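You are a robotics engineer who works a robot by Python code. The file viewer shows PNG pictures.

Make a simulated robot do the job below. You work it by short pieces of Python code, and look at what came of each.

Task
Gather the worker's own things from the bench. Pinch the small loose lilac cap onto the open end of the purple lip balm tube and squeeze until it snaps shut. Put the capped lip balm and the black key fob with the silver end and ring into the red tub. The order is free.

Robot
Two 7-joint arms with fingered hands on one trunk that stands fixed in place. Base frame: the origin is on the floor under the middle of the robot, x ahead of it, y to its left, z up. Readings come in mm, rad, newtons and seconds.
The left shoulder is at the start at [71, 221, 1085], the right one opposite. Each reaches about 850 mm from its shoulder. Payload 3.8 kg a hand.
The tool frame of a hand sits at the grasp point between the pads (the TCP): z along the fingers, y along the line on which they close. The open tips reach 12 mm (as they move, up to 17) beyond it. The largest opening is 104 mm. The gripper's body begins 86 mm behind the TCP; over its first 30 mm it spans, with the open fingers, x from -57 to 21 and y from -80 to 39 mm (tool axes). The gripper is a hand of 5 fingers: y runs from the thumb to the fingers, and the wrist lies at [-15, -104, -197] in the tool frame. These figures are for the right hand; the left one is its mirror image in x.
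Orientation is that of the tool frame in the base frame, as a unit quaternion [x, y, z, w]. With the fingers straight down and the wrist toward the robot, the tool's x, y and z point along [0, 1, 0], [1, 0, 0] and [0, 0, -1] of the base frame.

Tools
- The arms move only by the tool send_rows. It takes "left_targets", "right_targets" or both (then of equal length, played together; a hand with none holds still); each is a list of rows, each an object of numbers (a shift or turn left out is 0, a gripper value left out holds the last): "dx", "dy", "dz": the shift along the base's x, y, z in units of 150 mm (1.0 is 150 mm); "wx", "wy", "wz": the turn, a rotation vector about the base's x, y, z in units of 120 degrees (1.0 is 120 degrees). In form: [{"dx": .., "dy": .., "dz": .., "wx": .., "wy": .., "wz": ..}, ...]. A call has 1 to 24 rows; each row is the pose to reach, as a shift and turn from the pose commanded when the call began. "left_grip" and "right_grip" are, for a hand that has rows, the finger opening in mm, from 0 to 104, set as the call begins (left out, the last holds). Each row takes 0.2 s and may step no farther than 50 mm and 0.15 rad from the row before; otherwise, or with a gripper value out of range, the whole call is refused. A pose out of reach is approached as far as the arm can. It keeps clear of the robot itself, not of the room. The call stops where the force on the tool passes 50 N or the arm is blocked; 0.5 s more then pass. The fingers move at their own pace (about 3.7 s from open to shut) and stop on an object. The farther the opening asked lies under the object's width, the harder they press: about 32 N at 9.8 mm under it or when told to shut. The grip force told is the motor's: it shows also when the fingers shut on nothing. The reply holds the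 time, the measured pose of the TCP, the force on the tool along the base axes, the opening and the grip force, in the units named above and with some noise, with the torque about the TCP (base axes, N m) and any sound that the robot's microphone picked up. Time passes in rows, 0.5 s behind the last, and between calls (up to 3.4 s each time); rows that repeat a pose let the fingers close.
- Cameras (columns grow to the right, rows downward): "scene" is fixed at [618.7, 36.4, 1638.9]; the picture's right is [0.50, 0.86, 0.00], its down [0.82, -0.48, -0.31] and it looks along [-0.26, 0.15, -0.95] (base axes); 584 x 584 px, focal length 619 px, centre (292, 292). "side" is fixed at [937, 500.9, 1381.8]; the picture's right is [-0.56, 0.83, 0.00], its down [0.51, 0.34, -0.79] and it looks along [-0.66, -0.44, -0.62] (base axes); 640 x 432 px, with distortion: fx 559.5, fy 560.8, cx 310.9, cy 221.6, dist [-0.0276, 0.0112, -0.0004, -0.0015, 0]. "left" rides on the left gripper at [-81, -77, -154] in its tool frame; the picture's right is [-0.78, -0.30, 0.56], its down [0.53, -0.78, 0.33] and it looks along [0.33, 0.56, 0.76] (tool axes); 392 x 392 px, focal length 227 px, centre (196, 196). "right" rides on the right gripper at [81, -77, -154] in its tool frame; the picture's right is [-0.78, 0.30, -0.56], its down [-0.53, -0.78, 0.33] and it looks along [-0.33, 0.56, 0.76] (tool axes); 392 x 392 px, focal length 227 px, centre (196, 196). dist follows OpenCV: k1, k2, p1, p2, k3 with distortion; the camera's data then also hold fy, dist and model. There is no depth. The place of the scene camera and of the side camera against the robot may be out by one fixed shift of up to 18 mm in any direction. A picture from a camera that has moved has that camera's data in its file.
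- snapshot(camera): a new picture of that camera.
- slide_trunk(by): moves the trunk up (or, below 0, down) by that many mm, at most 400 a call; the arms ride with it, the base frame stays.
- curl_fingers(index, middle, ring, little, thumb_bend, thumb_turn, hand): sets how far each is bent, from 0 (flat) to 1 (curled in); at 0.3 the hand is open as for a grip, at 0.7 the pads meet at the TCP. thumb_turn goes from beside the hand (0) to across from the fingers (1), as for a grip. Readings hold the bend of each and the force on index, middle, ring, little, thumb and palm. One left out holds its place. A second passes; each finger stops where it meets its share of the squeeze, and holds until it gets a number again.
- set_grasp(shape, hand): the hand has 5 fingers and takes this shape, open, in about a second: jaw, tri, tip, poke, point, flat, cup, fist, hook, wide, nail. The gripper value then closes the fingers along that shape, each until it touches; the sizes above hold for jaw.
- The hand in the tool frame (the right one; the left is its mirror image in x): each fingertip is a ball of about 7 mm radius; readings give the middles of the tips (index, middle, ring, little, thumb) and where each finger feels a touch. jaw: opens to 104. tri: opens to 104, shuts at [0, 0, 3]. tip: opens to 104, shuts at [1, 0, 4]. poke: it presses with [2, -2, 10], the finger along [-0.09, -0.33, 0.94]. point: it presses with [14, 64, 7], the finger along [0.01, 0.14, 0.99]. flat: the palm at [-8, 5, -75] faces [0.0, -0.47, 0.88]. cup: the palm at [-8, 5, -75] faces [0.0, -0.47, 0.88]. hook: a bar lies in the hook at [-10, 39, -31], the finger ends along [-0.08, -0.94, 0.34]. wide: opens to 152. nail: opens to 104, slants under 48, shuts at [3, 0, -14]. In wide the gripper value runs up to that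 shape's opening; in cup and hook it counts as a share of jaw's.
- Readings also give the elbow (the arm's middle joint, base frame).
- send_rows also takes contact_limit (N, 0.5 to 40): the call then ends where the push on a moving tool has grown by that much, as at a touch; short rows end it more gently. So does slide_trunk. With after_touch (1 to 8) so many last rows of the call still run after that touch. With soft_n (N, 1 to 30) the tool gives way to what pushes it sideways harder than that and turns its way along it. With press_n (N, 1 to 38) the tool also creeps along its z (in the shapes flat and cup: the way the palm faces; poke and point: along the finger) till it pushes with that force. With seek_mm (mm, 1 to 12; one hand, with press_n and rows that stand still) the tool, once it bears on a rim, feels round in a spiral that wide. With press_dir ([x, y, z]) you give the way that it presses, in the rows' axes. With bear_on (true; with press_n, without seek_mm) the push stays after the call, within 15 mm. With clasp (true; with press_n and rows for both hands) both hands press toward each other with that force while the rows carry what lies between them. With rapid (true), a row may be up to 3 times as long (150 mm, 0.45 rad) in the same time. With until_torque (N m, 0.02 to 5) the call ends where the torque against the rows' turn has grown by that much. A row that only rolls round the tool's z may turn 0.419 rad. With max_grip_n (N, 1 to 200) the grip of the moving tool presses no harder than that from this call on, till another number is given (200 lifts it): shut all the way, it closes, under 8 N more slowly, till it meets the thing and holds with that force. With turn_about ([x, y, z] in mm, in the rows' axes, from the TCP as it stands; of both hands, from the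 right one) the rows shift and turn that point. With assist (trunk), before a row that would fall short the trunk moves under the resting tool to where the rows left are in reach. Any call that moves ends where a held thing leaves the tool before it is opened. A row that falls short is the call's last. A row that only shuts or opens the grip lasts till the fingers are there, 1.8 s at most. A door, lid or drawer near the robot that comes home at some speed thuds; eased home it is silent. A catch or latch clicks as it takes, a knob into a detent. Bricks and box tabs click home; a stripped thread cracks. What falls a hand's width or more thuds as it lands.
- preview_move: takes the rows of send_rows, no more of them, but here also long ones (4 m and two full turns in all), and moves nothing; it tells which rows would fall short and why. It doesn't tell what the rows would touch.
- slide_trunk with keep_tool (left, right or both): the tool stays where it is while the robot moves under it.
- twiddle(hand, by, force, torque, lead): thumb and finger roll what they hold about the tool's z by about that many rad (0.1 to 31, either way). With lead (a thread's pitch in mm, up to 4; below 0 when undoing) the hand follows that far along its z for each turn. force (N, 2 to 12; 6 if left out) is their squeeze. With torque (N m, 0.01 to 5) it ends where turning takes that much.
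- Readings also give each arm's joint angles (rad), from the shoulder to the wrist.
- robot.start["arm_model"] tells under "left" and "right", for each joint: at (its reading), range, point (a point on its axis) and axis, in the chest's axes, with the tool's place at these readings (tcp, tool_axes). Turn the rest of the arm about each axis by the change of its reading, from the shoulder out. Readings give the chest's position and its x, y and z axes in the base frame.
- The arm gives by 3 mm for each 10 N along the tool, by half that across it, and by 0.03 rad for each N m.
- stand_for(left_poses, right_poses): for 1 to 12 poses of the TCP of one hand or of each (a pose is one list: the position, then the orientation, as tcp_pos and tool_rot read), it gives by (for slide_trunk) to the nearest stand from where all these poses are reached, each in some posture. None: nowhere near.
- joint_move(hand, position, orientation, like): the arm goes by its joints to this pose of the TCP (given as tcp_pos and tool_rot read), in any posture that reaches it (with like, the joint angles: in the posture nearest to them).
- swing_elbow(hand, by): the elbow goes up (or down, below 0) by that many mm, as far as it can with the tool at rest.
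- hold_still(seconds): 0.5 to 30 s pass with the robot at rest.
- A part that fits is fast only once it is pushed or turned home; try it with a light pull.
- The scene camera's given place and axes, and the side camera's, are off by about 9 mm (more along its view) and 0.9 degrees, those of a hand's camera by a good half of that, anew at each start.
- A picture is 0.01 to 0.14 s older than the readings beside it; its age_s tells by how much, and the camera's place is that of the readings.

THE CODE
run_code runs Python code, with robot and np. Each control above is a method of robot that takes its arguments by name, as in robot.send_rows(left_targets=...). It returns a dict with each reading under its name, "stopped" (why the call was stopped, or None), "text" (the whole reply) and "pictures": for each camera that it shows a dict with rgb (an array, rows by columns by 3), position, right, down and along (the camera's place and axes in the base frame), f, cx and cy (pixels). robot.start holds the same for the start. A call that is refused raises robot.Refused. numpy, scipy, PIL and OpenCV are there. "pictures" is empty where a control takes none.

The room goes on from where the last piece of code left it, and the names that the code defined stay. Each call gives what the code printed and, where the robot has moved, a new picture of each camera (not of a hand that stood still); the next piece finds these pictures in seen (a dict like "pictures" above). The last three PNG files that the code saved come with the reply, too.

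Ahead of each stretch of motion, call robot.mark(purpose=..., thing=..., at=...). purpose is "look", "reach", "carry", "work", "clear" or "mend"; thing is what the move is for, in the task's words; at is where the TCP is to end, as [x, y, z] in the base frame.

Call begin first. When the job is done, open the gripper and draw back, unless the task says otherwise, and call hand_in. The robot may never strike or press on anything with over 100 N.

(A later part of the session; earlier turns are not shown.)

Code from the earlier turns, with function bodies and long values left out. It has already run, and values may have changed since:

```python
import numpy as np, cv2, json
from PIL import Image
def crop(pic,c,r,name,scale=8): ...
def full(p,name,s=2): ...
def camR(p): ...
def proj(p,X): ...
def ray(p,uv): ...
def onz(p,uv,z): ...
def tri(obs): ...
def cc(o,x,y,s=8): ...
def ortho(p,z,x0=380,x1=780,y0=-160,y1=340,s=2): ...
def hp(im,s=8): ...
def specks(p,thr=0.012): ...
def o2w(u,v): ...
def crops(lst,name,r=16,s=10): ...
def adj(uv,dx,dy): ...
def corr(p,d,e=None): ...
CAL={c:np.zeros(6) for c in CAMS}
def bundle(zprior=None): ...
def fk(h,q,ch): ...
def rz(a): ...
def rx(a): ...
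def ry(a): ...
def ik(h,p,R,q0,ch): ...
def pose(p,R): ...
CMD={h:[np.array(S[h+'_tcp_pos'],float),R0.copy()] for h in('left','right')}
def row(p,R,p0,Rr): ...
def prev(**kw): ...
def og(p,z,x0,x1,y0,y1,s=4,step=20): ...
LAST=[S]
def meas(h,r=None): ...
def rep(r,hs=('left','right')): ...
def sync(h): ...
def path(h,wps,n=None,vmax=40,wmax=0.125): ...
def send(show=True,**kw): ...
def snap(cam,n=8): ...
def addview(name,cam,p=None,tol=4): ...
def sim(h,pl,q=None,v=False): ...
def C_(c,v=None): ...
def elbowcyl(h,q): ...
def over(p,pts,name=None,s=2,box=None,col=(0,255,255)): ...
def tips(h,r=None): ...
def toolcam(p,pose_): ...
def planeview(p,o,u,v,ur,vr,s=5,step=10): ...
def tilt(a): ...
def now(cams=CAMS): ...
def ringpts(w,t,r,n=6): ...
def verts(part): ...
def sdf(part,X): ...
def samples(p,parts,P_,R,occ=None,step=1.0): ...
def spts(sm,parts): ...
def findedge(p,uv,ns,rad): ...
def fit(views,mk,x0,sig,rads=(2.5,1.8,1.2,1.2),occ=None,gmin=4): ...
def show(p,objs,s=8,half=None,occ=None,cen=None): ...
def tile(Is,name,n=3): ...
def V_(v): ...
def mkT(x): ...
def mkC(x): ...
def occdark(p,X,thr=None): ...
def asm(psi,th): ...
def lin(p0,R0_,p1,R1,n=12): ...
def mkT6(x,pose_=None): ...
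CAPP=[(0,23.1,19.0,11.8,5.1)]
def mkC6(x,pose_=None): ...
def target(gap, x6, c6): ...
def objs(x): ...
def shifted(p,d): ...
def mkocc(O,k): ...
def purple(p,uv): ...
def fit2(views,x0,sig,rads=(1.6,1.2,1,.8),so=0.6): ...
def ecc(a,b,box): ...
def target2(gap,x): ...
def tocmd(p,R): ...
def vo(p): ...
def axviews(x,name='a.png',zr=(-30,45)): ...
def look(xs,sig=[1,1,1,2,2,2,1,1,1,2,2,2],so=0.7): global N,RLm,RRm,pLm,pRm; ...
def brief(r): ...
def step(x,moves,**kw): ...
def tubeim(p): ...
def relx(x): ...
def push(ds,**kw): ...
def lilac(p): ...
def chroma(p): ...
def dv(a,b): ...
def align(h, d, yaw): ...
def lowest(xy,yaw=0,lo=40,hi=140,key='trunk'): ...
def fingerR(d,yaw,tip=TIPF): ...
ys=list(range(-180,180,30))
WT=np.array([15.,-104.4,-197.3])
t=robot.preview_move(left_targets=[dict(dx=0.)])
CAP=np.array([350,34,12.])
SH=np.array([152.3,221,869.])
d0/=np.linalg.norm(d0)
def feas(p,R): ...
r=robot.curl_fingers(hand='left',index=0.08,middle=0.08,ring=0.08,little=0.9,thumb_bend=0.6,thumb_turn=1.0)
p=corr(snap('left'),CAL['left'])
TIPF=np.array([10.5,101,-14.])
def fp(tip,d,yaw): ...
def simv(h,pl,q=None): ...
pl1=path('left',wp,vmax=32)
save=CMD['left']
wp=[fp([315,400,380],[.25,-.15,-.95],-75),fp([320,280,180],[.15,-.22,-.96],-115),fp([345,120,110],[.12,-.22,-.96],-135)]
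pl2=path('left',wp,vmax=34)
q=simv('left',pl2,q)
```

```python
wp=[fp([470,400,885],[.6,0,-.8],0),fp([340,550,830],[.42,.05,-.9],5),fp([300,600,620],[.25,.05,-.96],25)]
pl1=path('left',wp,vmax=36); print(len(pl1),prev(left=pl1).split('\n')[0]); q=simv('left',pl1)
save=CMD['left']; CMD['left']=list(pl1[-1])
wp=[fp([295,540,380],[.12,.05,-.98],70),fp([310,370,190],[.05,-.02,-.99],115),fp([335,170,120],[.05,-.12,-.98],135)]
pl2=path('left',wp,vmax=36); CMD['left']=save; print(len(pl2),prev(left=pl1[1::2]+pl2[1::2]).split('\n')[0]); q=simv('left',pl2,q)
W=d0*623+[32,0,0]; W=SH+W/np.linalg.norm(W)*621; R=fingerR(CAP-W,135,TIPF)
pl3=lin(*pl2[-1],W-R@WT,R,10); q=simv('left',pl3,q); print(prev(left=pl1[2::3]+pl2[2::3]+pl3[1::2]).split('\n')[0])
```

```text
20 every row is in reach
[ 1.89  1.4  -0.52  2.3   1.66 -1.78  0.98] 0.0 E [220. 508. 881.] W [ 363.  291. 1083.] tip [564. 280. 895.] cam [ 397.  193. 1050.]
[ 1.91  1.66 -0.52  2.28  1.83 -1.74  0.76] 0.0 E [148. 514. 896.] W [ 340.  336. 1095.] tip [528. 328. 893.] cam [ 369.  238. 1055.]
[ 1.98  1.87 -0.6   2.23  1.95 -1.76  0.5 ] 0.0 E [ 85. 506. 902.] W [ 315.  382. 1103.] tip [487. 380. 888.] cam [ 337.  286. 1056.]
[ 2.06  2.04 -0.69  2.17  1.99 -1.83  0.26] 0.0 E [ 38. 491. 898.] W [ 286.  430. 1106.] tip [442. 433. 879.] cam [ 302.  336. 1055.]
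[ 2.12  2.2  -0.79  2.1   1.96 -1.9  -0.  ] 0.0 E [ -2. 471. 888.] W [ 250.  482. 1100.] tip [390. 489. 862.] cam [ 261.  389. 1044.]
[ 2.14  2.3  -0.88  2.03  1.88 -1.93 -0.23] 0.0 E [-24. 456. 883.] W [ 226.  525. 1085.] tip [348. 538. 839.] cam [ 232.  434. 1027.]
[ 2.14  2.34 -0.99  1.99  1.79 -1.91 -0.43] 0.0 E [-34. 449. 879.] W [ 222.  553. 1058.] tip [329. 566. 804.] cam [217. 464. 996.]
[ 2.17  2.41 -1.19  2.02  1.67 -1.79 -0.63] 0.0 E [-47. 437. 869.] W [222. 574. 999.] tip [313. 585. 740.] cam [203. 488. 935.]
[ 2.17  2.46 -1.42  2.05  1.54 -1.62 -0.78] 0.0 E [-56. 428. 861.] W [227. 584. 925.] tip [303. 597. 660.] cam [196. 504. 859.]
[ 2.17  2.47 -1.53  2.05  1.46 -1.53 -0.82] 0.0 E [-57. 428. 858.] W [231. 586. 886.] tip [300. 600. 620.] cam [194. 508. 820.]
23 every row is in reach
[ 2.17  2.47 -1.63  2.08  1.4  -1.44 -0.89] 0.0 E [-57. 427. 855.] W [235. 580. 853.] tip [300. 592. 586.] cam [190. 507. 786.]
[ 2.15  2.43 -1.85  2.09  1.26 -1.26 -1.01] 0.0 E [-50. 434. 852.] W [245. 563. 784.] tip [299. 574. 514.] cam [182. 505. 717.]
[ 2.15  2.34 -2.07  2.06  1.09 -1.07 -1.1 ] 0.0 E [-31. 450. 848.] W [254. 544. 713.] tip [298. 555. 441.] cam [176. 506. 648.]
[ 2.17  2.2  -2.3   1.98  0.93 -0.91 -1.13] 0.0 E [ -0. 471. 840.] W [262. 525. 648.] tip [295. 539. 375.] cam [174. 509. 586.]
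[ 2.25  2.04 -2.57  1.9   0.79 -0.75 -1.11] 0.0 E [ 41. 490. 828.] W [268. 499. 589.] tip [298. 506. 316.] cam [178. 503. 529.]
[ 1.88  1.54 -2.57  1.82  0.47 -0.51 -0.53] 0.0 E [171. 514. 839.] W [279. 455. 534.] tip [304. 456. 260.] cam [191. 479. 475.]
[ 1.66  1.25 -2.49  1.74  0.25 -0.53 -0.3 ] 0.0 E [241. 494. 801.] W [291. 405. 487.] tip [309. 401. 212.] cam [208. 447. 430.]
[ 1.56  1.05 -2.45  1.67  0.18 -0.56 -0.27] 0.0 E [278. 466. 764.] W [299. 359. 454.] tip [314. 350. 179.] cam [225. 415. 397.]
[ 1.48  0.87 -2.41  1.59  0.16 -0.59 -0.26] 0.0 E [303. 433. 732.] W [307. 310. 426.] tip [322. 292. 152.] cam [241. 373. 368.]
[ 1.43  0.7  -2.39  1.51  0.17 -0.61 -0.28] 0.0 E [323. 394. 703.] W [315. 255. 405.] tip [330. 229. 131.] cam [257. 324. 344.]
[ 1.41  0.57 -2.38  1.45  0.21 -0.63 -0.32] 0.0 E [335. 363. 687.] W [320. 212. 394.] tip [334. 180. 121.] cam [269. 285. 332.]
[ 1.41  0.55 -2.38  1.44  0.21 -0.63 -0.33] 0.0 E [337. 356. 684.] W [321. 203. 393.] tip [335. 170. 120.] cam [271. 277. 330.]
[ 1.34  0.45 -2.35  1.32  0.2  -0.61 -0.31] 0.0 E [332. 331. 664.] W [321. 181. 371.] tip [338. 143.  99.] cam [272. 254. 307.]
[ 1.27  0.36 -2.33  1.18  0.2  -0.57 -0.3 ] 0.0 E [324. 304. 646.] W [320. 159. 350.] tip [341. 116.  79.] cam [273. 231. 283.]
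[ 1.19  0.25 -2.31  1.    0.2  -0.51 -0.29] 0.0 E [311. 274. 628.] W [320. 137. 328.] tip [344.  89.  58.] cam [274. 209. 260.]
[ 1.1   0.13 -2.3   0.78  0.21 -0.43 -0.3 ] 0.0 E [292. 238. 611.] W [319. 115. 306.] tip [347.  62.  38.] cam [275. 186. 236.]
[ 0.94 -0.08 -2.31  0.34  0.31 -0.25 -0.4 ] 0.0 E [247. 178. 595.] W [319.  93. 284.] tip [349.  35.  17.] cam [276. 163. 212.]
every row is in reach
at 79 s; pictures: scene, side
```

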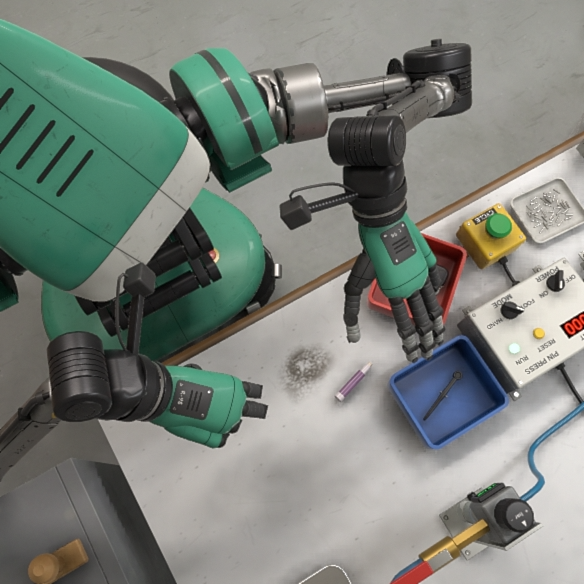

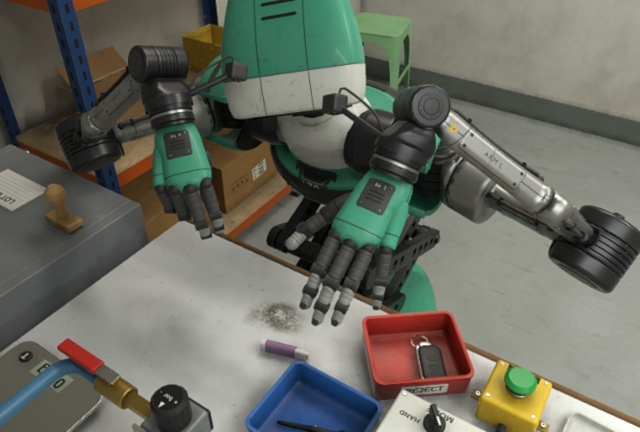

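```python
r=send(left=pl1)
wp=[fp([265,560,380],[.10,.05,-.98],55),fp([260,470,190],[.03,0,-.99],90)]
pl2=path('left',wp,vmax=36); print(len(pl2),prev(left=pl2).split('\n')[0]); q=simv('left',pl2)
```

```text
t 83.2 stopped None
left
   tcp_pos=[208.3, 617.7, 665.2]
   tool_rot=[0.778, 0.543, -0.102, -0.299]
   contact_force=[-0.5, 1.0, 1.4]
   ft_torque=[0.0, 0.03, 0.0]
   grip_width=105.5
   gripper_force=0.1
   finger forces=[0.0, 0.1, 0.1, 0.0, 0.0, 0.1]
   bend=[0.08, 0.08, 0.08, 0.9, 0.38, 0.38]
   fingertips=[[-10.4, 87.6, -14.8], [11.1, 95.3, -9.4], [31.5, 89.3, -15.3], [37.2, -16.4, -49.7], [-62.5, -20.7, -13.1]]
   joint angles=[2.089, 2.478, -1.518, 2.056, 1.504, -1.466, -0.824]
   elbow=[-61.2, 424.5, 877.8]
{"left joints allow a turn about the tool's z of": [2.618, -0.175]} [118.4, -0.2, 890.7]
left err [-1.755 -0.523 -0.463] [-0.007 -0.273 -0.381]
15 every row is in reach
[ 2.09  2.47 -1.61  2.07  1.44 -1.39 -0.86] 0.0 E [-58. 425. 874.] W [231. 582. 855.] tip [295. 594. 587.] cam [188. 507. 789.]
[ 2.08  2.44 -1.82  2.07  1.31 -1.23 -0.94] 0.0 E [-53. 430. 870.] W [233. 571. 788.] tip [285. 583. 518.] cam [176. 506. 722.]
[ 2.08  2.36 -2.04  2.02  1.16 -1.06 -0.99] 0.0 E [-37. 445. 863.] W [236. 559. 716.] tip [275. 570. 444.] cam [166. 505. 653.]
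[ 2.12  2.24 -2.27  1.93  1.   -0.9  -0.99] 0.0 E [-10. 464. 850.] W [236. 545. 647.] tip [264. 558. 373.] cam [156. 505. 586.]
[ 2.22  2.09 -2.56  1.82  0.88 -0.73 -1.01] 0.0 E [ 25. 482. 831.] W [235. 526. 581.] tip [257. 534. 307.] cam [146. 505. 523.]
[ 1.76  1.54 -2.57  1.69  0.53 -0.39 -0.33] 0.0 E [168. 512. 839.] W [242. 498. 518.] tip [257. 500. 243.] cam [149. 495. 462.]
[ 1.53  1.31 -2.46  1.57  0.3  -0.36 -0.08] 0.0 E [217. 498. 801.] W [250. 475. 474.] tip [259. 475. 199.] cam [156. 487. 420.]
[ 1.5   1.27 -2.45  1.54  0.27 -0.36 -0.05] 0.0 E [224. 495. 792.] W [252. 470. 465.] tip [260. 470. 190.] cam [158. 485. 412.]
at 83 s; pictures: scene, left, side
```

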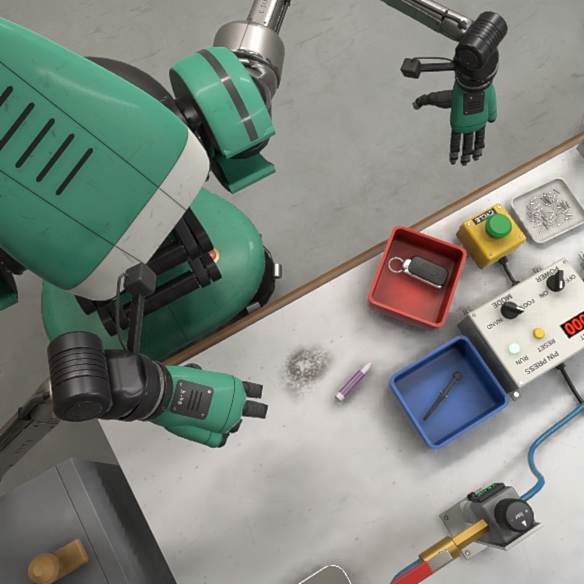

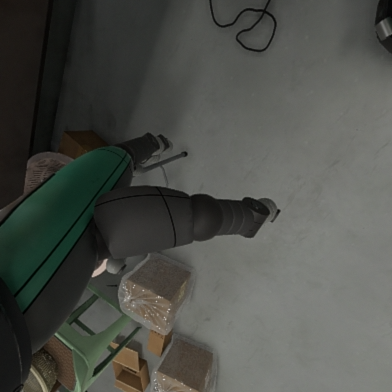

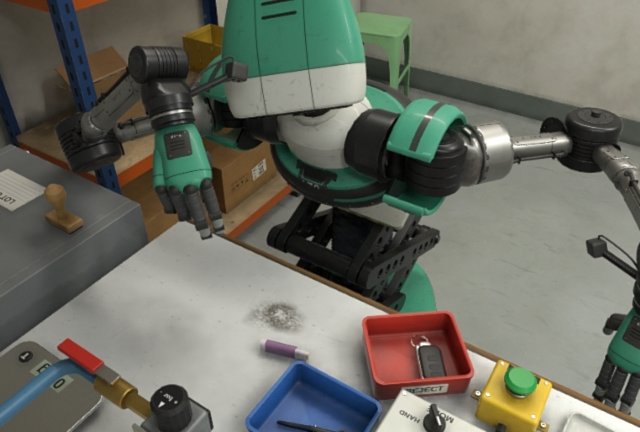

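```python
r=send(left=pl2)
p=corr(snap('left'),CAL['left']); FL=[p]; full(p,'a.png',3)
```

```text
t 86.8 stopped None
left
   tcp_pos=[245.0, 546.6, 254.8]
   tool_rot=[0.913, 0.003, 0.024, -0.407]
   contact_force=[0.3, 0.4, 0.5]
   ft_torque=[0.03, -0.02, -0.02]
   grip_width=102.7
   gripper_force=0.1
   finger forces=[0.1, 0.0, 0.0, 0.0, 0.0, 0.0]
   bend=[0.08, 0.08, 0.08, 0.9, 0.38, 0.48]
   fingertips=[[-10.4, 87.6, -14.8], [11.1, 95.3, -9.4], [31.5, 89.3, -15.3], [37.2, -16.4, -49.7], [-49.4, -23.2, -4.8]]
   joint angles=[1.401, 1.311, -2.325, 1.557, 0.295, -0.374, -0.131]
   elbow=[211.0, 499.4, 789.5]
{"left joints allow a turn about the tool's z of": [3.316, -4.014]} [119.5, -0.5, 889.9]
left err [-1.979 -1.174 -0.69 ] [-0.194  0.022 -0.413]
at 87 s; pictures: scene, left, side, a.png
```

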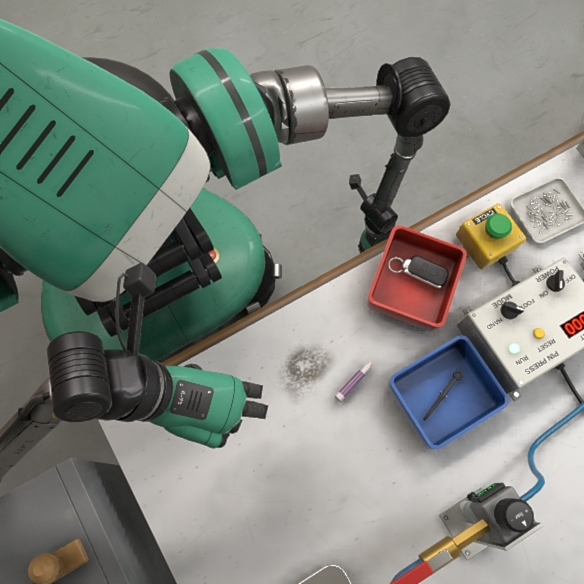

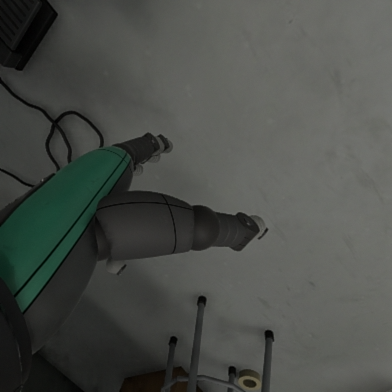

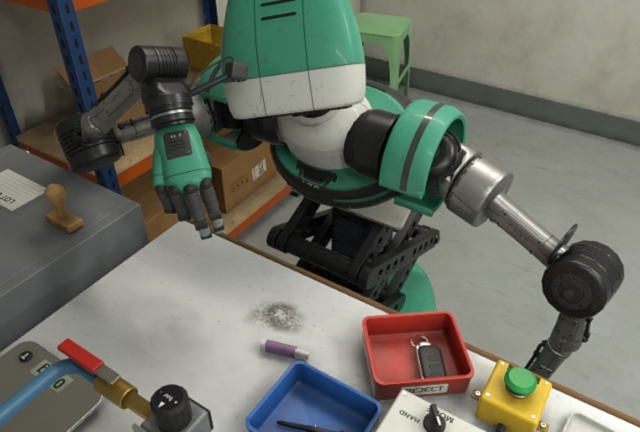

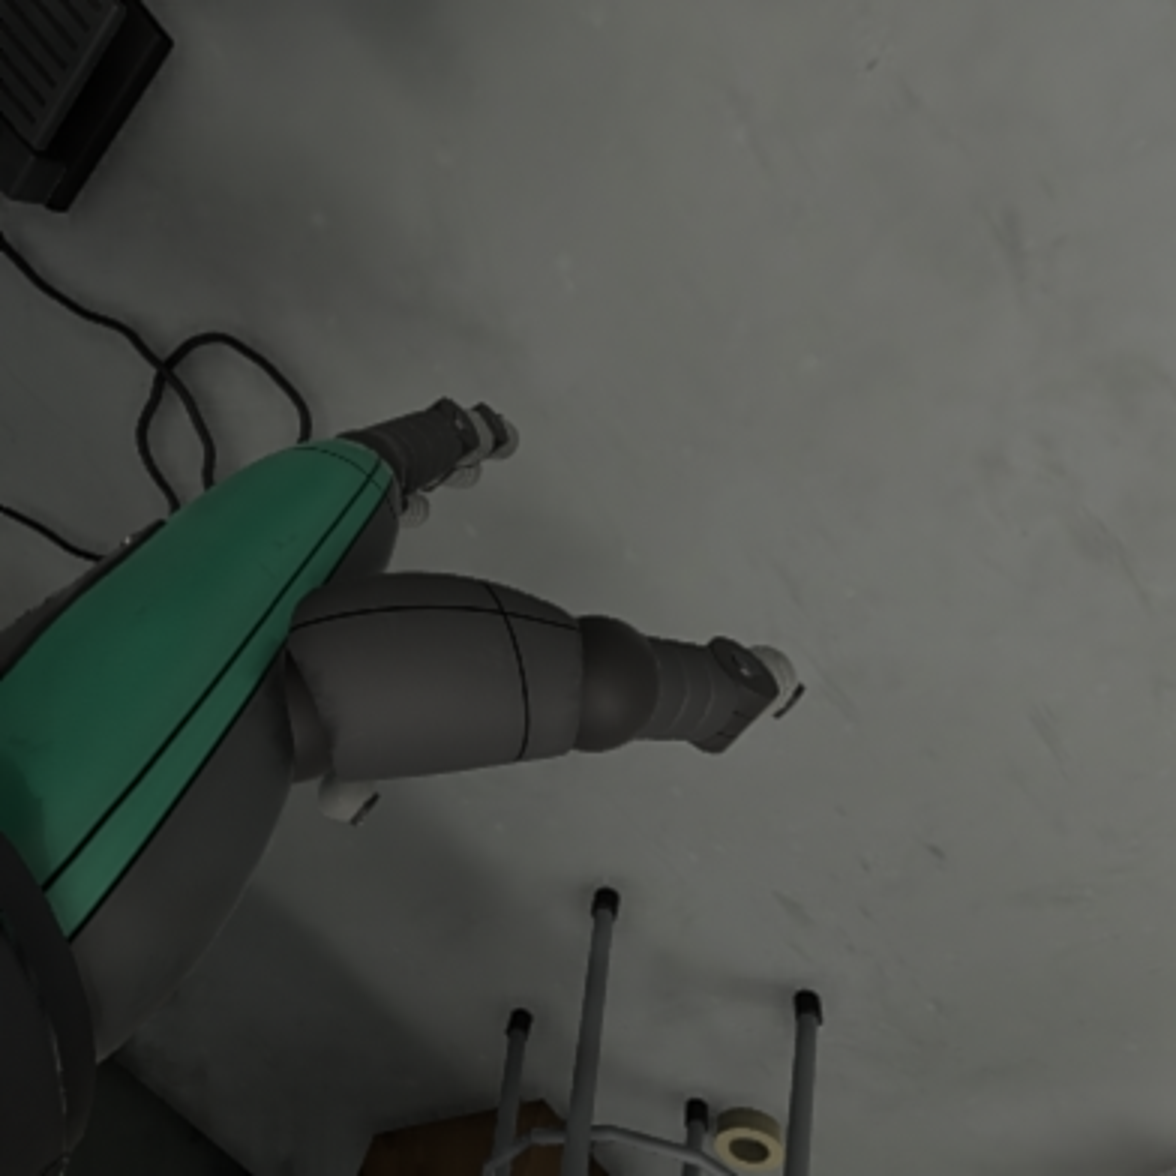

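```python
wp=[fp([285,350,125],[.02,-.03,-.99],112),fp([295,200,100],[-.03,-.12,-.99],130)]
pl3=path('left',wp,vmax=30); print(len(pl3),prev(left=pl3).split('\n')[0]); q=simv('left',pl3); print(elbowcyl('left',q)[:,0].max())
r=send(left=pl3)
def bright(p,g=0.6):
    q=dict(p); q['rgb']=(255*(p['rgbf'].clip(0,255)/255)**g).astype(np.uint8); return q
p=corr(snap('left'),CAL['left']); FL.append(p); full(bright(p),'a.png',3)
```

```text
14 every row is in reach
[ 1.38  1.24 -2.31  1.53  0.27 -0.39 -0.12] 0.0 E [225. 490. 778.] W [257. 453. 452.] tip [265. 452. 177.] cam [165. 473. 399.]
[ 1.33  1.11 -2.29  1.49  0.21 -0.44 -0.11] 0.0 E [246. 473. 751.] W [268. 415. 427.] tip [276. 411. 152.] cam [179. 448. 374.]
[ 1.3   0.98 -2.29  1.45  0.18 -0.48 -0.14] 0.0 E [265. 451. 726.] W [277. 373. 406.] tip [283. 366. 131.] cam [194. 418. 352.]
[ 1.3   0.87 -2.31  1.43  0.18 -0.51 -0.2 ] 0.0 E [281. 429. 707.] W [285. 333. 392.] tip [289. 319. 117.] cam [208. 387. 337.]
[ 1.3   0.75 -2.32  1.4   0.21 -0.52 -0.26] 0.0 E [297. 404. 691.] W [294. 292. 381.] tip [293. 270. 107.] cam [223. 353. 326.]
[ 1.31  0.64 -2.34  1.37  0.24 -0.53 -0.32] 0.0 E [312. 378. 679.] W [301. 252. 375.] tip [295. 222. 101.] cam [236. 319. 318.]
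[ 1.32  0.59 -2.35  1.37  0.26 -0.54 -0.35] 0.0 E [318. 365. 674.] W [303. 233. 373.] tip [295. 200. 100.] cam [242. 302. 315.]
379.4924378241805
t 90.1 stopped None
left
   tcp_pos=[340.2, 270.5, 156.1]
   tool_rot=[0.872, -0.332, 0.164, -0.319]
   contact_force=[-0.1, 0.0, 0.4]
   ft_torque=[0.03, 0.02, 0.04]
   grip_width=99.6
   gripper_force=0.1
   finger forces=[0.0, 0.0, 0.0, 0.0, 0.0, 0.0]
   bend=[0.08, 0.08, 0.08, 0.91, 0.4, 0.86]
   fingertips=[[-10.4, 87.6, -14.8], [11.1, 95.3, -9.4], [31.5, 89.3, -15.3], [39.1, -17.7, -49.8], [-23.0, -24.6, 2.4]]
   joint angles=[1.213, 0.661, -2.166, 1.37, 0.291, -0.569, -0.538]
   elbow=[292.8, 384.4, 666.6]
{"left joints allow a turn about the tool's z of": [1.571, -1.571]} [119.6, -0.6, 890.1]
left err [-1.786 -1.157 -0.157] [ 0.002  0.238 -0.068]
at 90 s; pictures: scene, left, side, a.png
```

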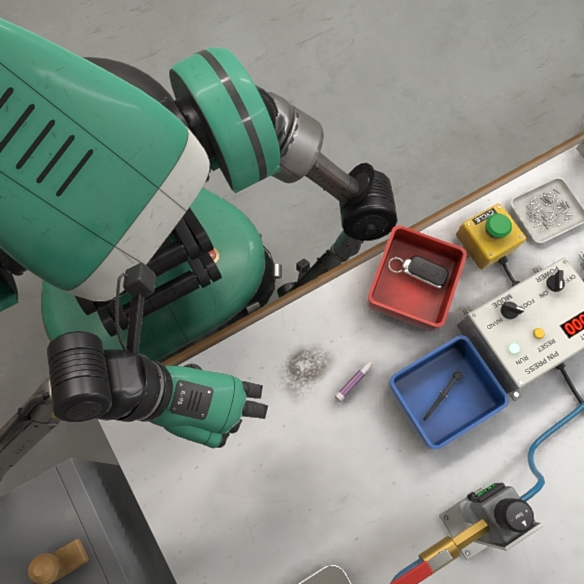

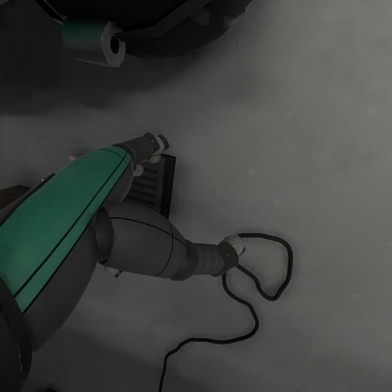

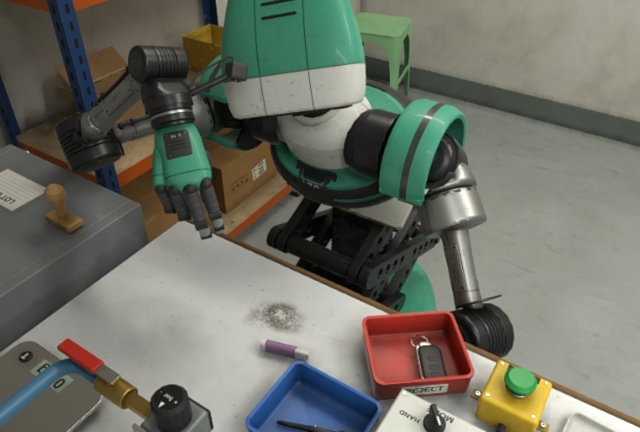

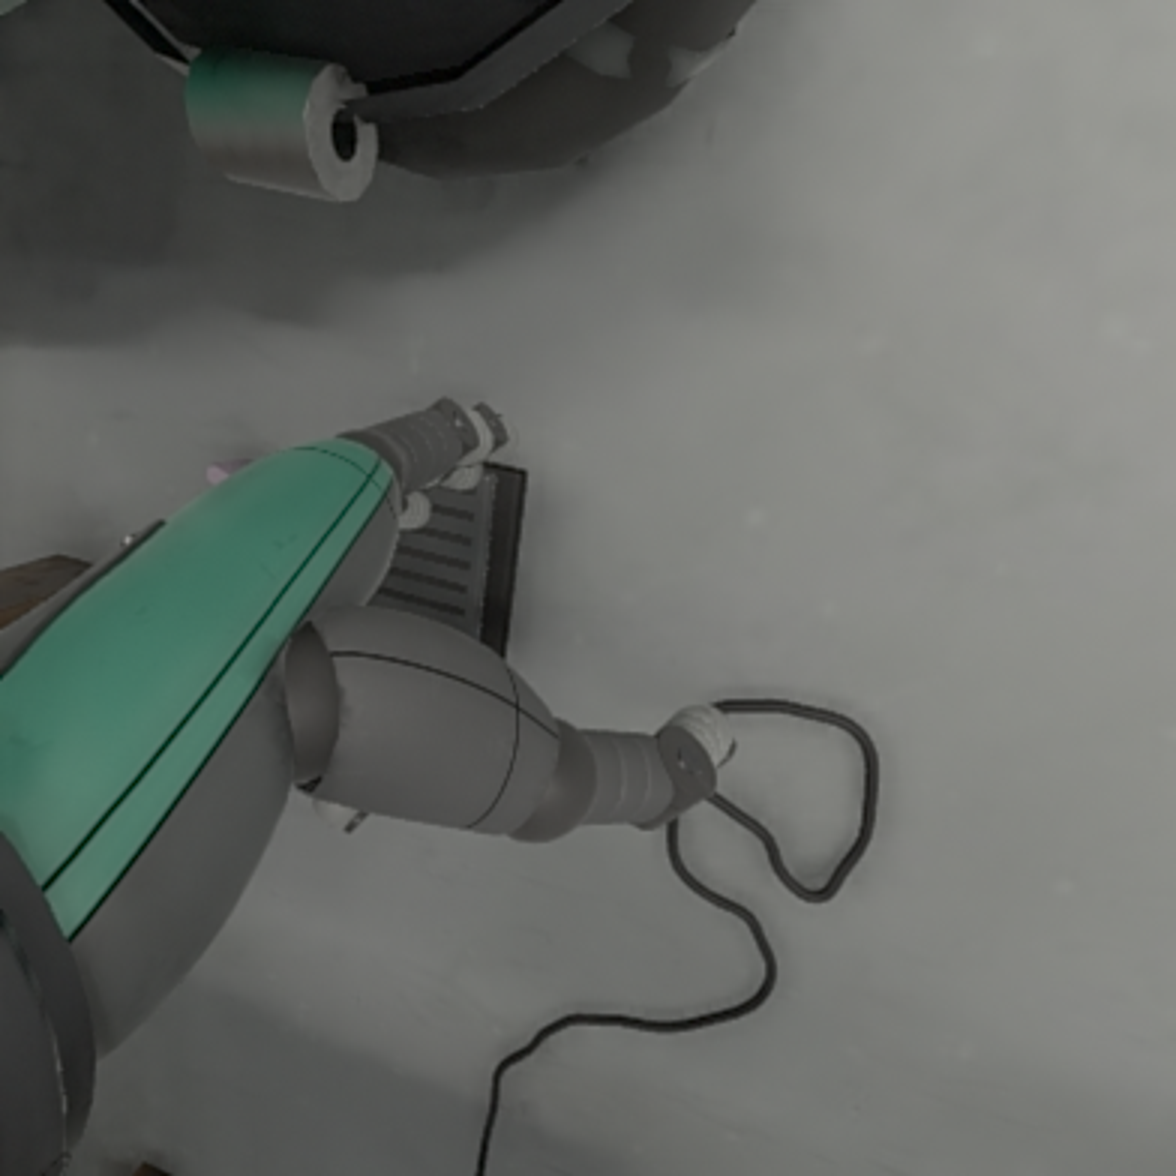

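```python
p=FL[1]
print('cap',onz(p,np.array([226/3,470/3]),8))
print('plate corner',tri([(FL[0],np.array([172/3,42/3])),(p,np.array([527/3,470/3]))]))
for z in(20,30,40,50): print(z,'treadle FL',onz(p,np.array([495/3,470/3]),z),'left edge seen in view0',onz(FL[0],np.array([122/3,3/3]),z),onz(FL[0],np.array([35/3,145/3]),z))
print('roller',tri([(p,np.array([285/3,130/3])),(V_('scene0'),np.array([507/2,615/2]))]))
over(bright(p),[],'a.png',12,(45,135,115,185)); print(tips('left'))
```

```text
cap [349.725  21.921   8.   ]
plate corner (array([315.247, 192.905,   0.771]), [array([-0.2,  0.8]), array([-0.2, -0.8])])
20 treadle FL [315.201 184.452  20.   ] left edge seen in view0 [314.572 176.943  20.   ] [411.911 175.203  20.   ]
30 treadle FL [312.822 188.51   30.   ] left edge seen in view0 [310.505 184.878  30.   ] [405.362 183.183  30.   ]
40 treadle FL [310.442 192.567  40.   ] left edge seen in view0 [306.438 192.813  40.   ] [398.813 191.162  40.   ]
50 treadle FL [308.062 196.625  50.   ] left edge seen in view0 [302.371 200.748  50.   ] [392.265 199.142  50.   ]
roller (array([213.206, 178.314, 155.742]), [array([-0.2, -0.9]), array([0.1, 0.2])])
[[283.695 220.555 108.   ]
 [298.329 203.831 100.46 ]
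 [313.04  190.687 110.35 ]
 [352.162 231.641 207.763]
 [336.386 301.473 168.987]]
at 90 s; pictures: a.png
```

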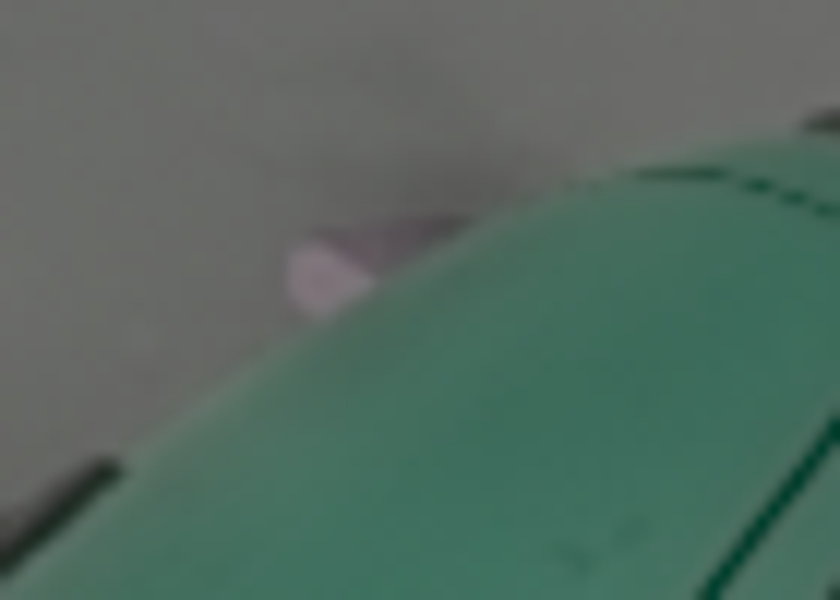

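```python
def wp_(tip,W,yaw): return fp(tip,np.array(tip,float)-np.array(W,float),yaw)
wp=[wp_([330,100,92],[325,155,362],135),wp_([352,10,70],[335,88,333],135)]
pl3=path('left',wp,vmax=24); print(len(pl3),prev(left=pl3).split('\n')[0]); q=simv('left',pl3); print(elbowcyl('left',q)[:,0].max())
r=send(left=pl3)
p=corr(snap('left',16),CAL['left']); FL.append(p); c=proj(p,[350,30,10])[0].astype(int); over(bright(p),[],'a.png',10,(c[0]-45,c[1]-45,c[0]+45,c[1]+45)); print(c)
```

```text
12 every row is in reach
[ 1.21  0.63 -2.16  1.36  0.28 -0.57 -0.54] 0.0 E [297. 373. 664.] W [308. 220. 373.] tip [302. 183. 100.] cam [249. 289. 313.]
[ 1.21  0.56 -2.15  1.32  0.28 -0.57 -0.55] 0.0 E [304. 353. 656.] W [317. 191. 369.] tip [316. 147.  98.] cam [262. 261. 306.]
[ 1.2   0.47 -2.13  1.25  0.27 -0.56 -0.56] 0.0 E [308. 329. 646.] W [324. 161. 363.] tip [328. 107.  93.] cam [274. 231. 297.]
[ 1.17  0.37 -2.11  1.15  0.26 -0.53 -0.56] 0.0 E [308. 302. 634.] W [330. 130. 354.] tip [339.  66.  86.] cam [284. 199. 283.]
[ 1.13  0.26 -2.09  1.01  0.25 -0.48 -0.56] 0.0 E [303. 270. 622.] W [334. 101. 341.] tip [349.  28.  76.] cam [290. 168. 267.]
[ 1.1   0.2  -2.09  0.93  0.25 -0.45 -0.56] 0.0 E [298. 253. 616.] W [335.  88. 333.] tip [352.  10.  70.] cam [292. 154. 258.]
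359.2596429839997
t 92.9 stopped None
left
   tcp_pos=[401.7, 82.5, 120.5]
   tool_rot=[0.856, -0.363, 0.268, -0.253]
   contact_force=[0.2, -0.6, -1.0]
   ft_torque=[0.02, 0.0, 0.01]
   grip_width=94.6
   gripper_force=0.0
   finger forces=[0.0, 0.0, 0.0, 0.0, 0.0, 0.0]
   bend=[0.08, 0.08, 0.08, 0.91, 0.43, 1.0]
   fingertips=[[-10.4, 87.6, -14.8], [11.1, 95.3, -9.4], [31.5, 89.3, -15.3], [39.1, -17.7, -49.8], [0.3, -20.4, 3.5]]
   joint angles=[1.103, 0.197, -2.082, 0.929, 0.26, -0.45, -0.578]
   elbow=[299.0, 252.3, 617.2]
{"left joints allow a turn about the tool's z of": [0.873, -0.349]} [119.0, -0.8, 890.3]
left err [-1.415 -0.653  0.07 ] [ 0.078  0.266 -0.37 ]
[192 140]
at 93 s; pictures: scene, left, side, a.png
```

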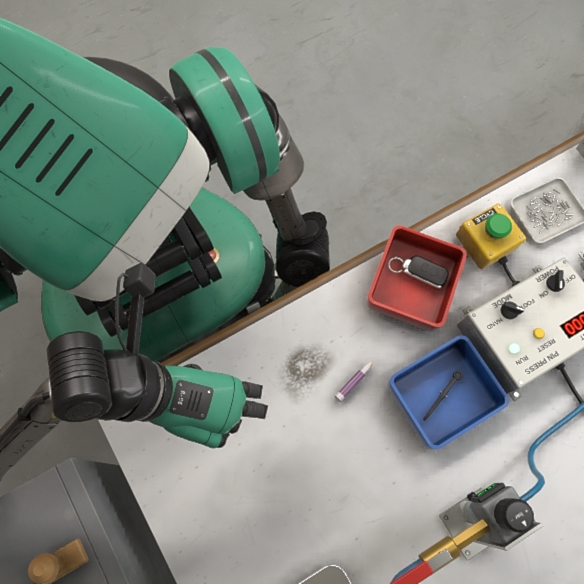

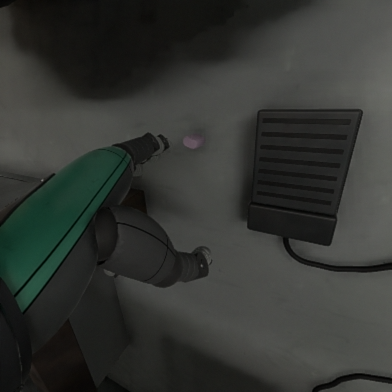

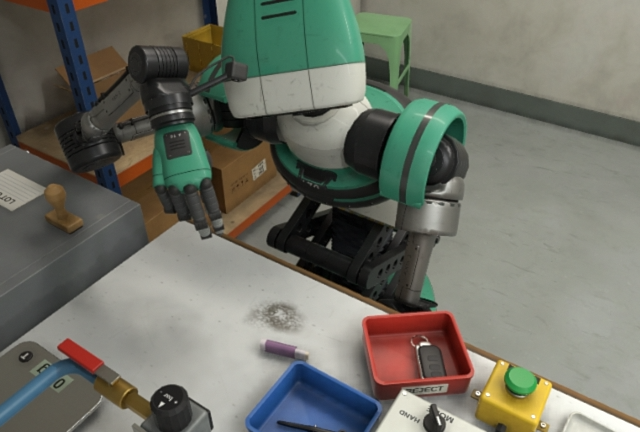

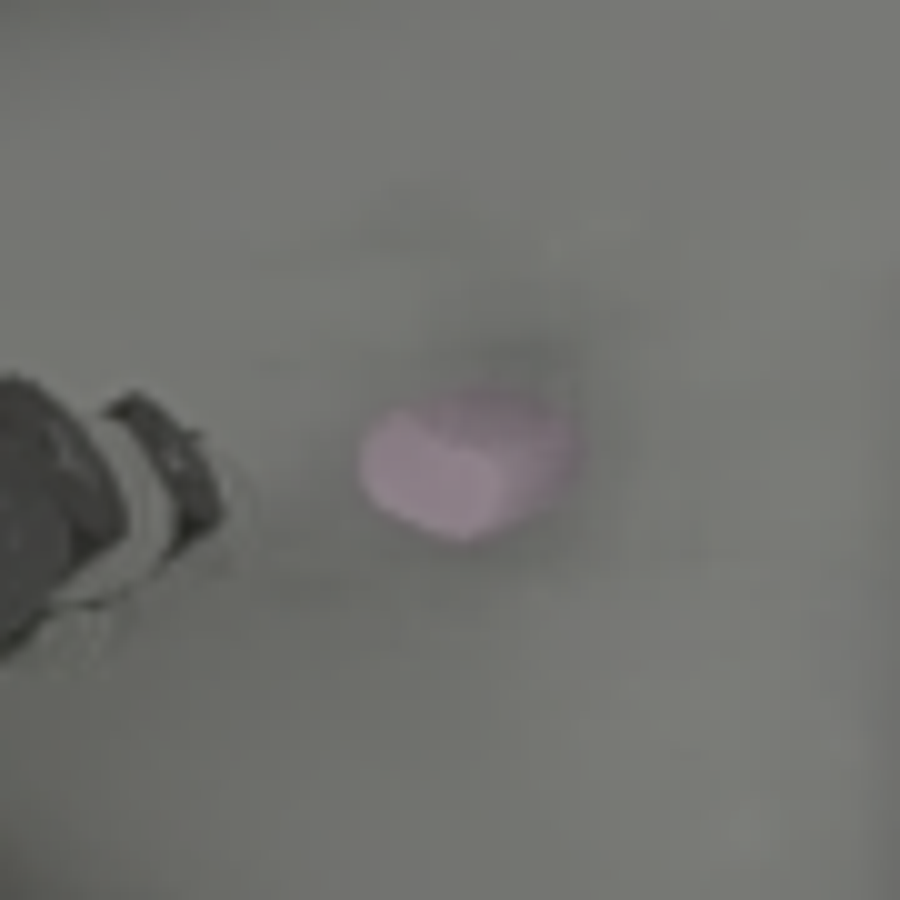

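```python
def mkF(x): return CAPP,np.array([x[0],x[1],x[3]]),rz(x[2])
def brightf(p,k=2.0):
    q=dict(p); q.pop('spl',None); q['rgbf']=(p['rgbf']*k).clip(0,255); q['rgb']=q['rgbf'].astype(np.uint8); return q
pf_=brightf(FL[2],1.8)
top=onz(pf_,np.array([147+43.3,95+47.5]),23); print(top)
a=onz(pf_,np.array([147+37.5,95+44]),23); b=onz(pf_,np.array([147+49,95+51.5]),23); ang=np.degrees(np.arctan2(*(b-a)[1::-1])); print(ang)
xF,sd=fit([pf_],mkF,[top[0],top[1],ang,0],[3,3,10,.3]); print(xF,sd)
tile([show(pf_,[mkF(xF)]),show(brightf(FL[1],1.8),[mkF(xF)])],'a.png',2)
```

```text
[350.085  33.964  23.   ]
61.613691267857966
fit [(60, 0.23)]
[350.529  33.942  74.35   -0.052] [0.13  0.221 1.936 0.303]
at 93 s; pictures: a.png
```

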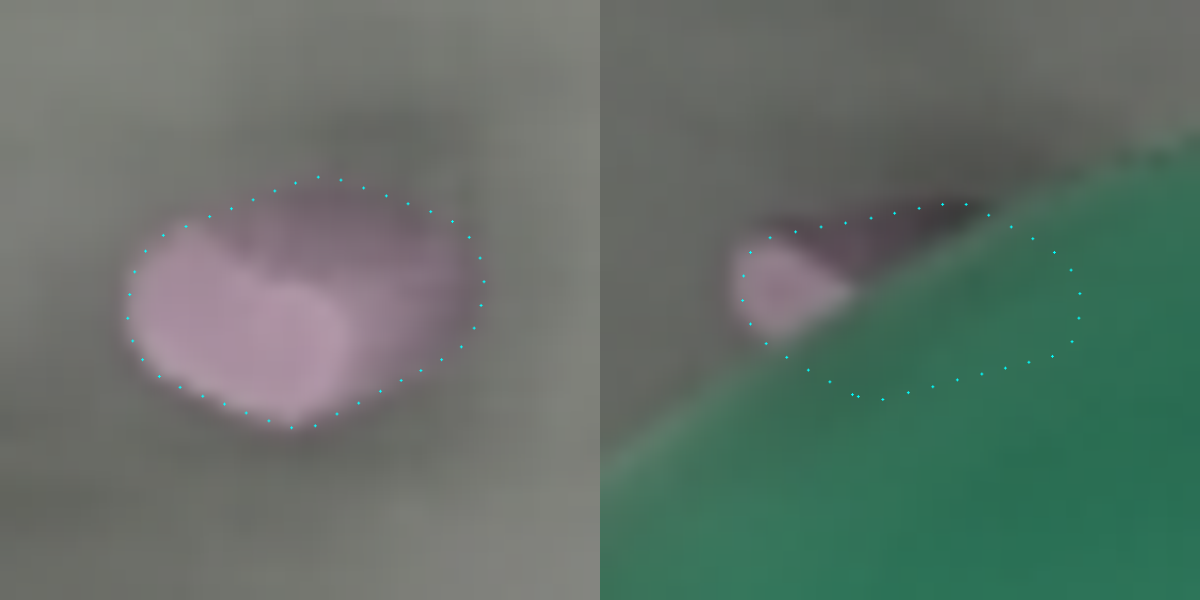

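```python
r=robot.curl_fingers(hand='left',index=0.02,middle=0.16); rep(r,['left'])
T=np.array(r['left_fingertips']); print(np.linalg.norm(T-WT,axis=1),T[1]-T[0],np.linalg.norm(T[1]-T[0]))
ch=(r['chest position'],r['chest axes']); p_,R_,J=fk('left',np.array(r['left_joint angles']),ch); SH=J[1]; print(SH,p_-meas('left')[0])
capF=np.array([350.4,34.0]); thin=np.radians(72-90)
def nip(Wxy,rad,T,cap=capF,ang=thin,dz=0):
    W=np.array([*Wxy,SH[2]-np.sqrt(rad**2-((np.array(Wxy)-SH[:2])**2).sum())]); mid=(T[0]+T[1])/2; L=np.linalg.norm(mid-WT)
    tgt=np.array([*cap,W[2]-np.sqrt(L**2-((cap-W[:2])**2).sum())]); y=148
    for i in range(6):
        R=fingerR(tgt-W,y,mid); v=R@(T[1]-T[0]); y+=np.degrees(np.arctan2(v[1],v[0])-ang)
    p=W-R@WT+[0,0,dz]; return p,R,(T@R.T+p)[:2,2].round(1),round(y)
for Wxy in[(322,93),(316,93),(312,93),(308,93),(304,93),(316,80),(308,80),(316,105),(310,105)]:
    p,R,z,y=nip(Wxy,622.5,T); print(Wxy,z,y,prev(left=lin(*CMD['left'],p+[0,0,12],R,4)+[(p+[0,0,d],R) for d in(6,3,1,0)]).split('\n')[0][:230])
```

```text
t 93.8 stopped None
left
   tcp_pos=[401.7, 82.6, 120.7]
   tool_rot=[0.856, -0.363, 0.268, -0.253]
   contact_force=[-0.4, -0.2, -0.5]
   ft_torque=[-0.02, 0.0, 0.02]
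   grip_width=102.7
   gripper_force=0.1
   finger forces=[0.0, 0.0, 0.0, 0.0, 0.0, 0.1]
   bend=[0.01, 0.16, 0.08, 0.91, 0.45, 1.0]
   fingertips=[[-11.0, 94.9, -22.3], [11.3, 82.4, -2.3], [31.5, 89.3, -15.3], [39.1, -17.7, -49.8], [0.3, -20.4, 3.5]]
   joint angles=[1.103, 0.199, -2.082, 0.93, 0.26, -0.449, -0.576]
   elbow=[293.8, 253.7, 619.6]
{'left_mean force': [-0.32, -0.1, -0.04], 'right_mean force': [-0.13, 0.2, -0.12]} [119.0, -0.7, 890.3]
[266.499 270.061 266.3   172.783 218.158] [ 22.3 -12.5  20. ] 32.45828091566157
[153.206 220.3   870.145] [-0.517 -1.257  0.456]
(322, 93) [24. 26.] 147 every row is in reach
(316, 93) [22.7 25.3] 147 every row is in reach
(312, 93) [21.9 25.1] 147 left hand would fall short: row 6, 7, 8 (row 6: the arm would meet the robot's body; short by 5.0 mm and 0.0 rad; no clear posture reaches the last pose from here; with assist the robot looks for a place from which the rows are in
(308, 93) [21.2 24.8] 147 left hand would fall short: row 5, 6, 7, 8 (row 5: the arm would meet the robot's body; short by 9.0 mm and 0.017 rad; no clear posture reaches the last pose from here; with assist the robot looks for a place from which the rows a
(304, 93) [20.6 24.7] 147 left hand would fall short: row 4, 5, 6, 7, 8 (row 4: the arm would meet the robot's body; short by 6.0 mm and 0.052 rad; no clear posture reaches the last pose from here; with assist the robot looks for a place from which the row
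(316, 80) [23.3 25.4] 148 every row is in reach
(308, 80) [21.8 24.9] 148 left hand would fall short: row 4, 5, 6, 7, 8 (row 4: the arm would meet the robot's body; short by 4.0 mm and 0.035 rad; no clear posture reaches the last pose from here; with assist the robot looks for a place from which the row
(316, 105) [23.  26.1] 146 every row is in reach
(310, 105) [21.9 25.8] 146 left hand would fall short: row 7, 8 (row 7: the arm would meet the robot's body; short by 4.0 mm and 0.0 rad; no clear posture reaches the last pose from here; with assist the robot looks for a place from which the rows are in re
at 94 s; pictures: scene, left, side
```

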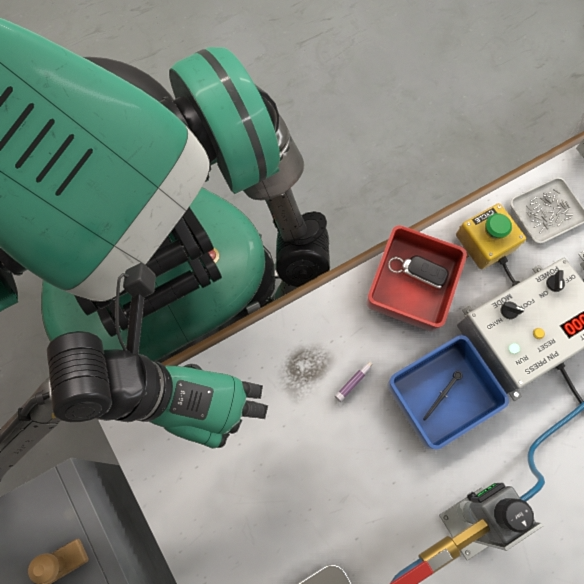

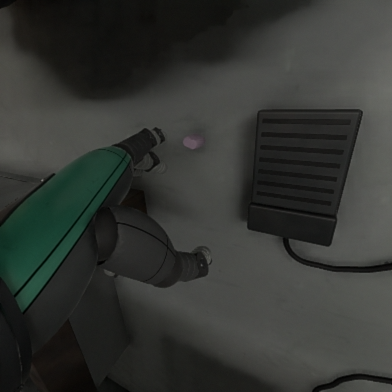

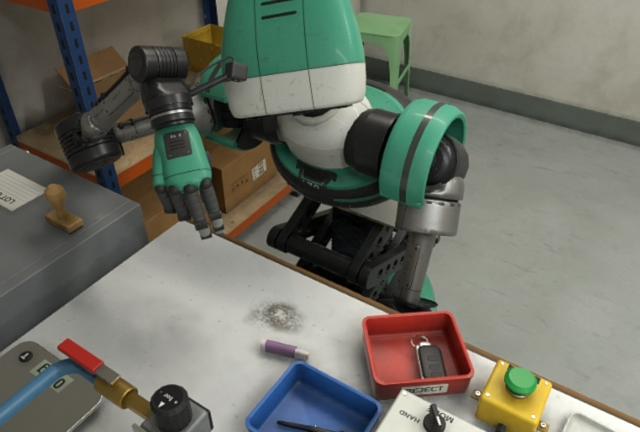

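```python
print(r['trunk travel left (down, up)'])
pN,RN,z,y=nip((315.5,90),622.5,T); print(z,y,prev(left=lin(*CMD['left'],pN+[0,0,12],RN,4)+[(pN+[0,0,d],RN) for d in(6,3,1,0)]).split('\n')[0])
robot.mark(purpose='mend',thing='lilac cap',at=pN.tolist())
r=send(left=path('left',[(pN+[0,0,14],RN)],vmax=8,wmax=0.05),max_grip_n=5)
def balls(p,T=None,n=24):
    P_,R=meas('left'); T=(np.array(LAST[0]['left_fingertips'])[:3] if T is None else T)@R.T+P_; out=[]
    for c in T:
        d=c-p['position']; d/=np.linalg.norm(d); u=np.cross(d,[0,0,1.]); u/=np.linalg.norm(u); v=np.cross(d,u); t=np.linspace(0,2*np.pi,n)
        out+=[c+7*(np.outer(np.cos(t),u)+np.outer(np.sin(t),v)),[c]]
    return np.vstack(out)
def flook(x=None):
    p=corr(snap('left',16),CAL['left']); FL.append(p); q=brightf(p,1.8); parts,P_,R=mkF(xF if x is None else x)
    pts=np.vstack([balls(p),verts(CAPP[0])@R.T+P_]); box=(125,115,205,190)
    Image.fromarray(np.hstack([over(bright(q,.8),[],None,10,box),over(bright(q,.8),pts,None,10,box)])).save('a.png'); print('tips',tips('left')[:3]); return q
q_=flook()
```

```text
[0.0, 456.0]
[22.6 25.2] 147 every row is in reach
t 96.0 stopped None
left
   tcp_pos=[402.0, 79.1, 92.7]
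   tool_rot=[0.8, -0.428, 0.328, -0.264]
   contact_force=[-0.4, 0.2, -0.6]
   ft_torque=[-0.01, 0.02, 0.02]
   grip_width=103.9
   gripper_force=0.0
   finger forces=[0.1, 0.0, 0.0, 0.1, 0.1, 0.0]
   bend=[0.01, 0.16, 0.08, 0.91, 0.46, 1.0]
   fingertips=[[-11.0, 94.9, -22.3], [11.3, 82.4, -2.3], [31.5, 89.3, -15.3], [39.1, -17.7, -49.8], [0.4, -20.9, 3.2]]
   joint angles=[0.972, 0.075, -2.066, 0.628, -0.026, -0.335, -0.534]
   elbow=[264.4, 216.9, 597.9]
{"left joints allow a turn about the tool's z of": [0.349, 0.0]} [118.9, -0.7, 890.4]
left err [-2.559 -0.73   0.211] [-0.089  0.175 -0.22 ]
tips [[332.129  38.451  37.112]
 [362.868  28.339  39.646]
 [358.042   5.763  49.222]]
at 96 s; pictures: scene, left, side, a.png
```

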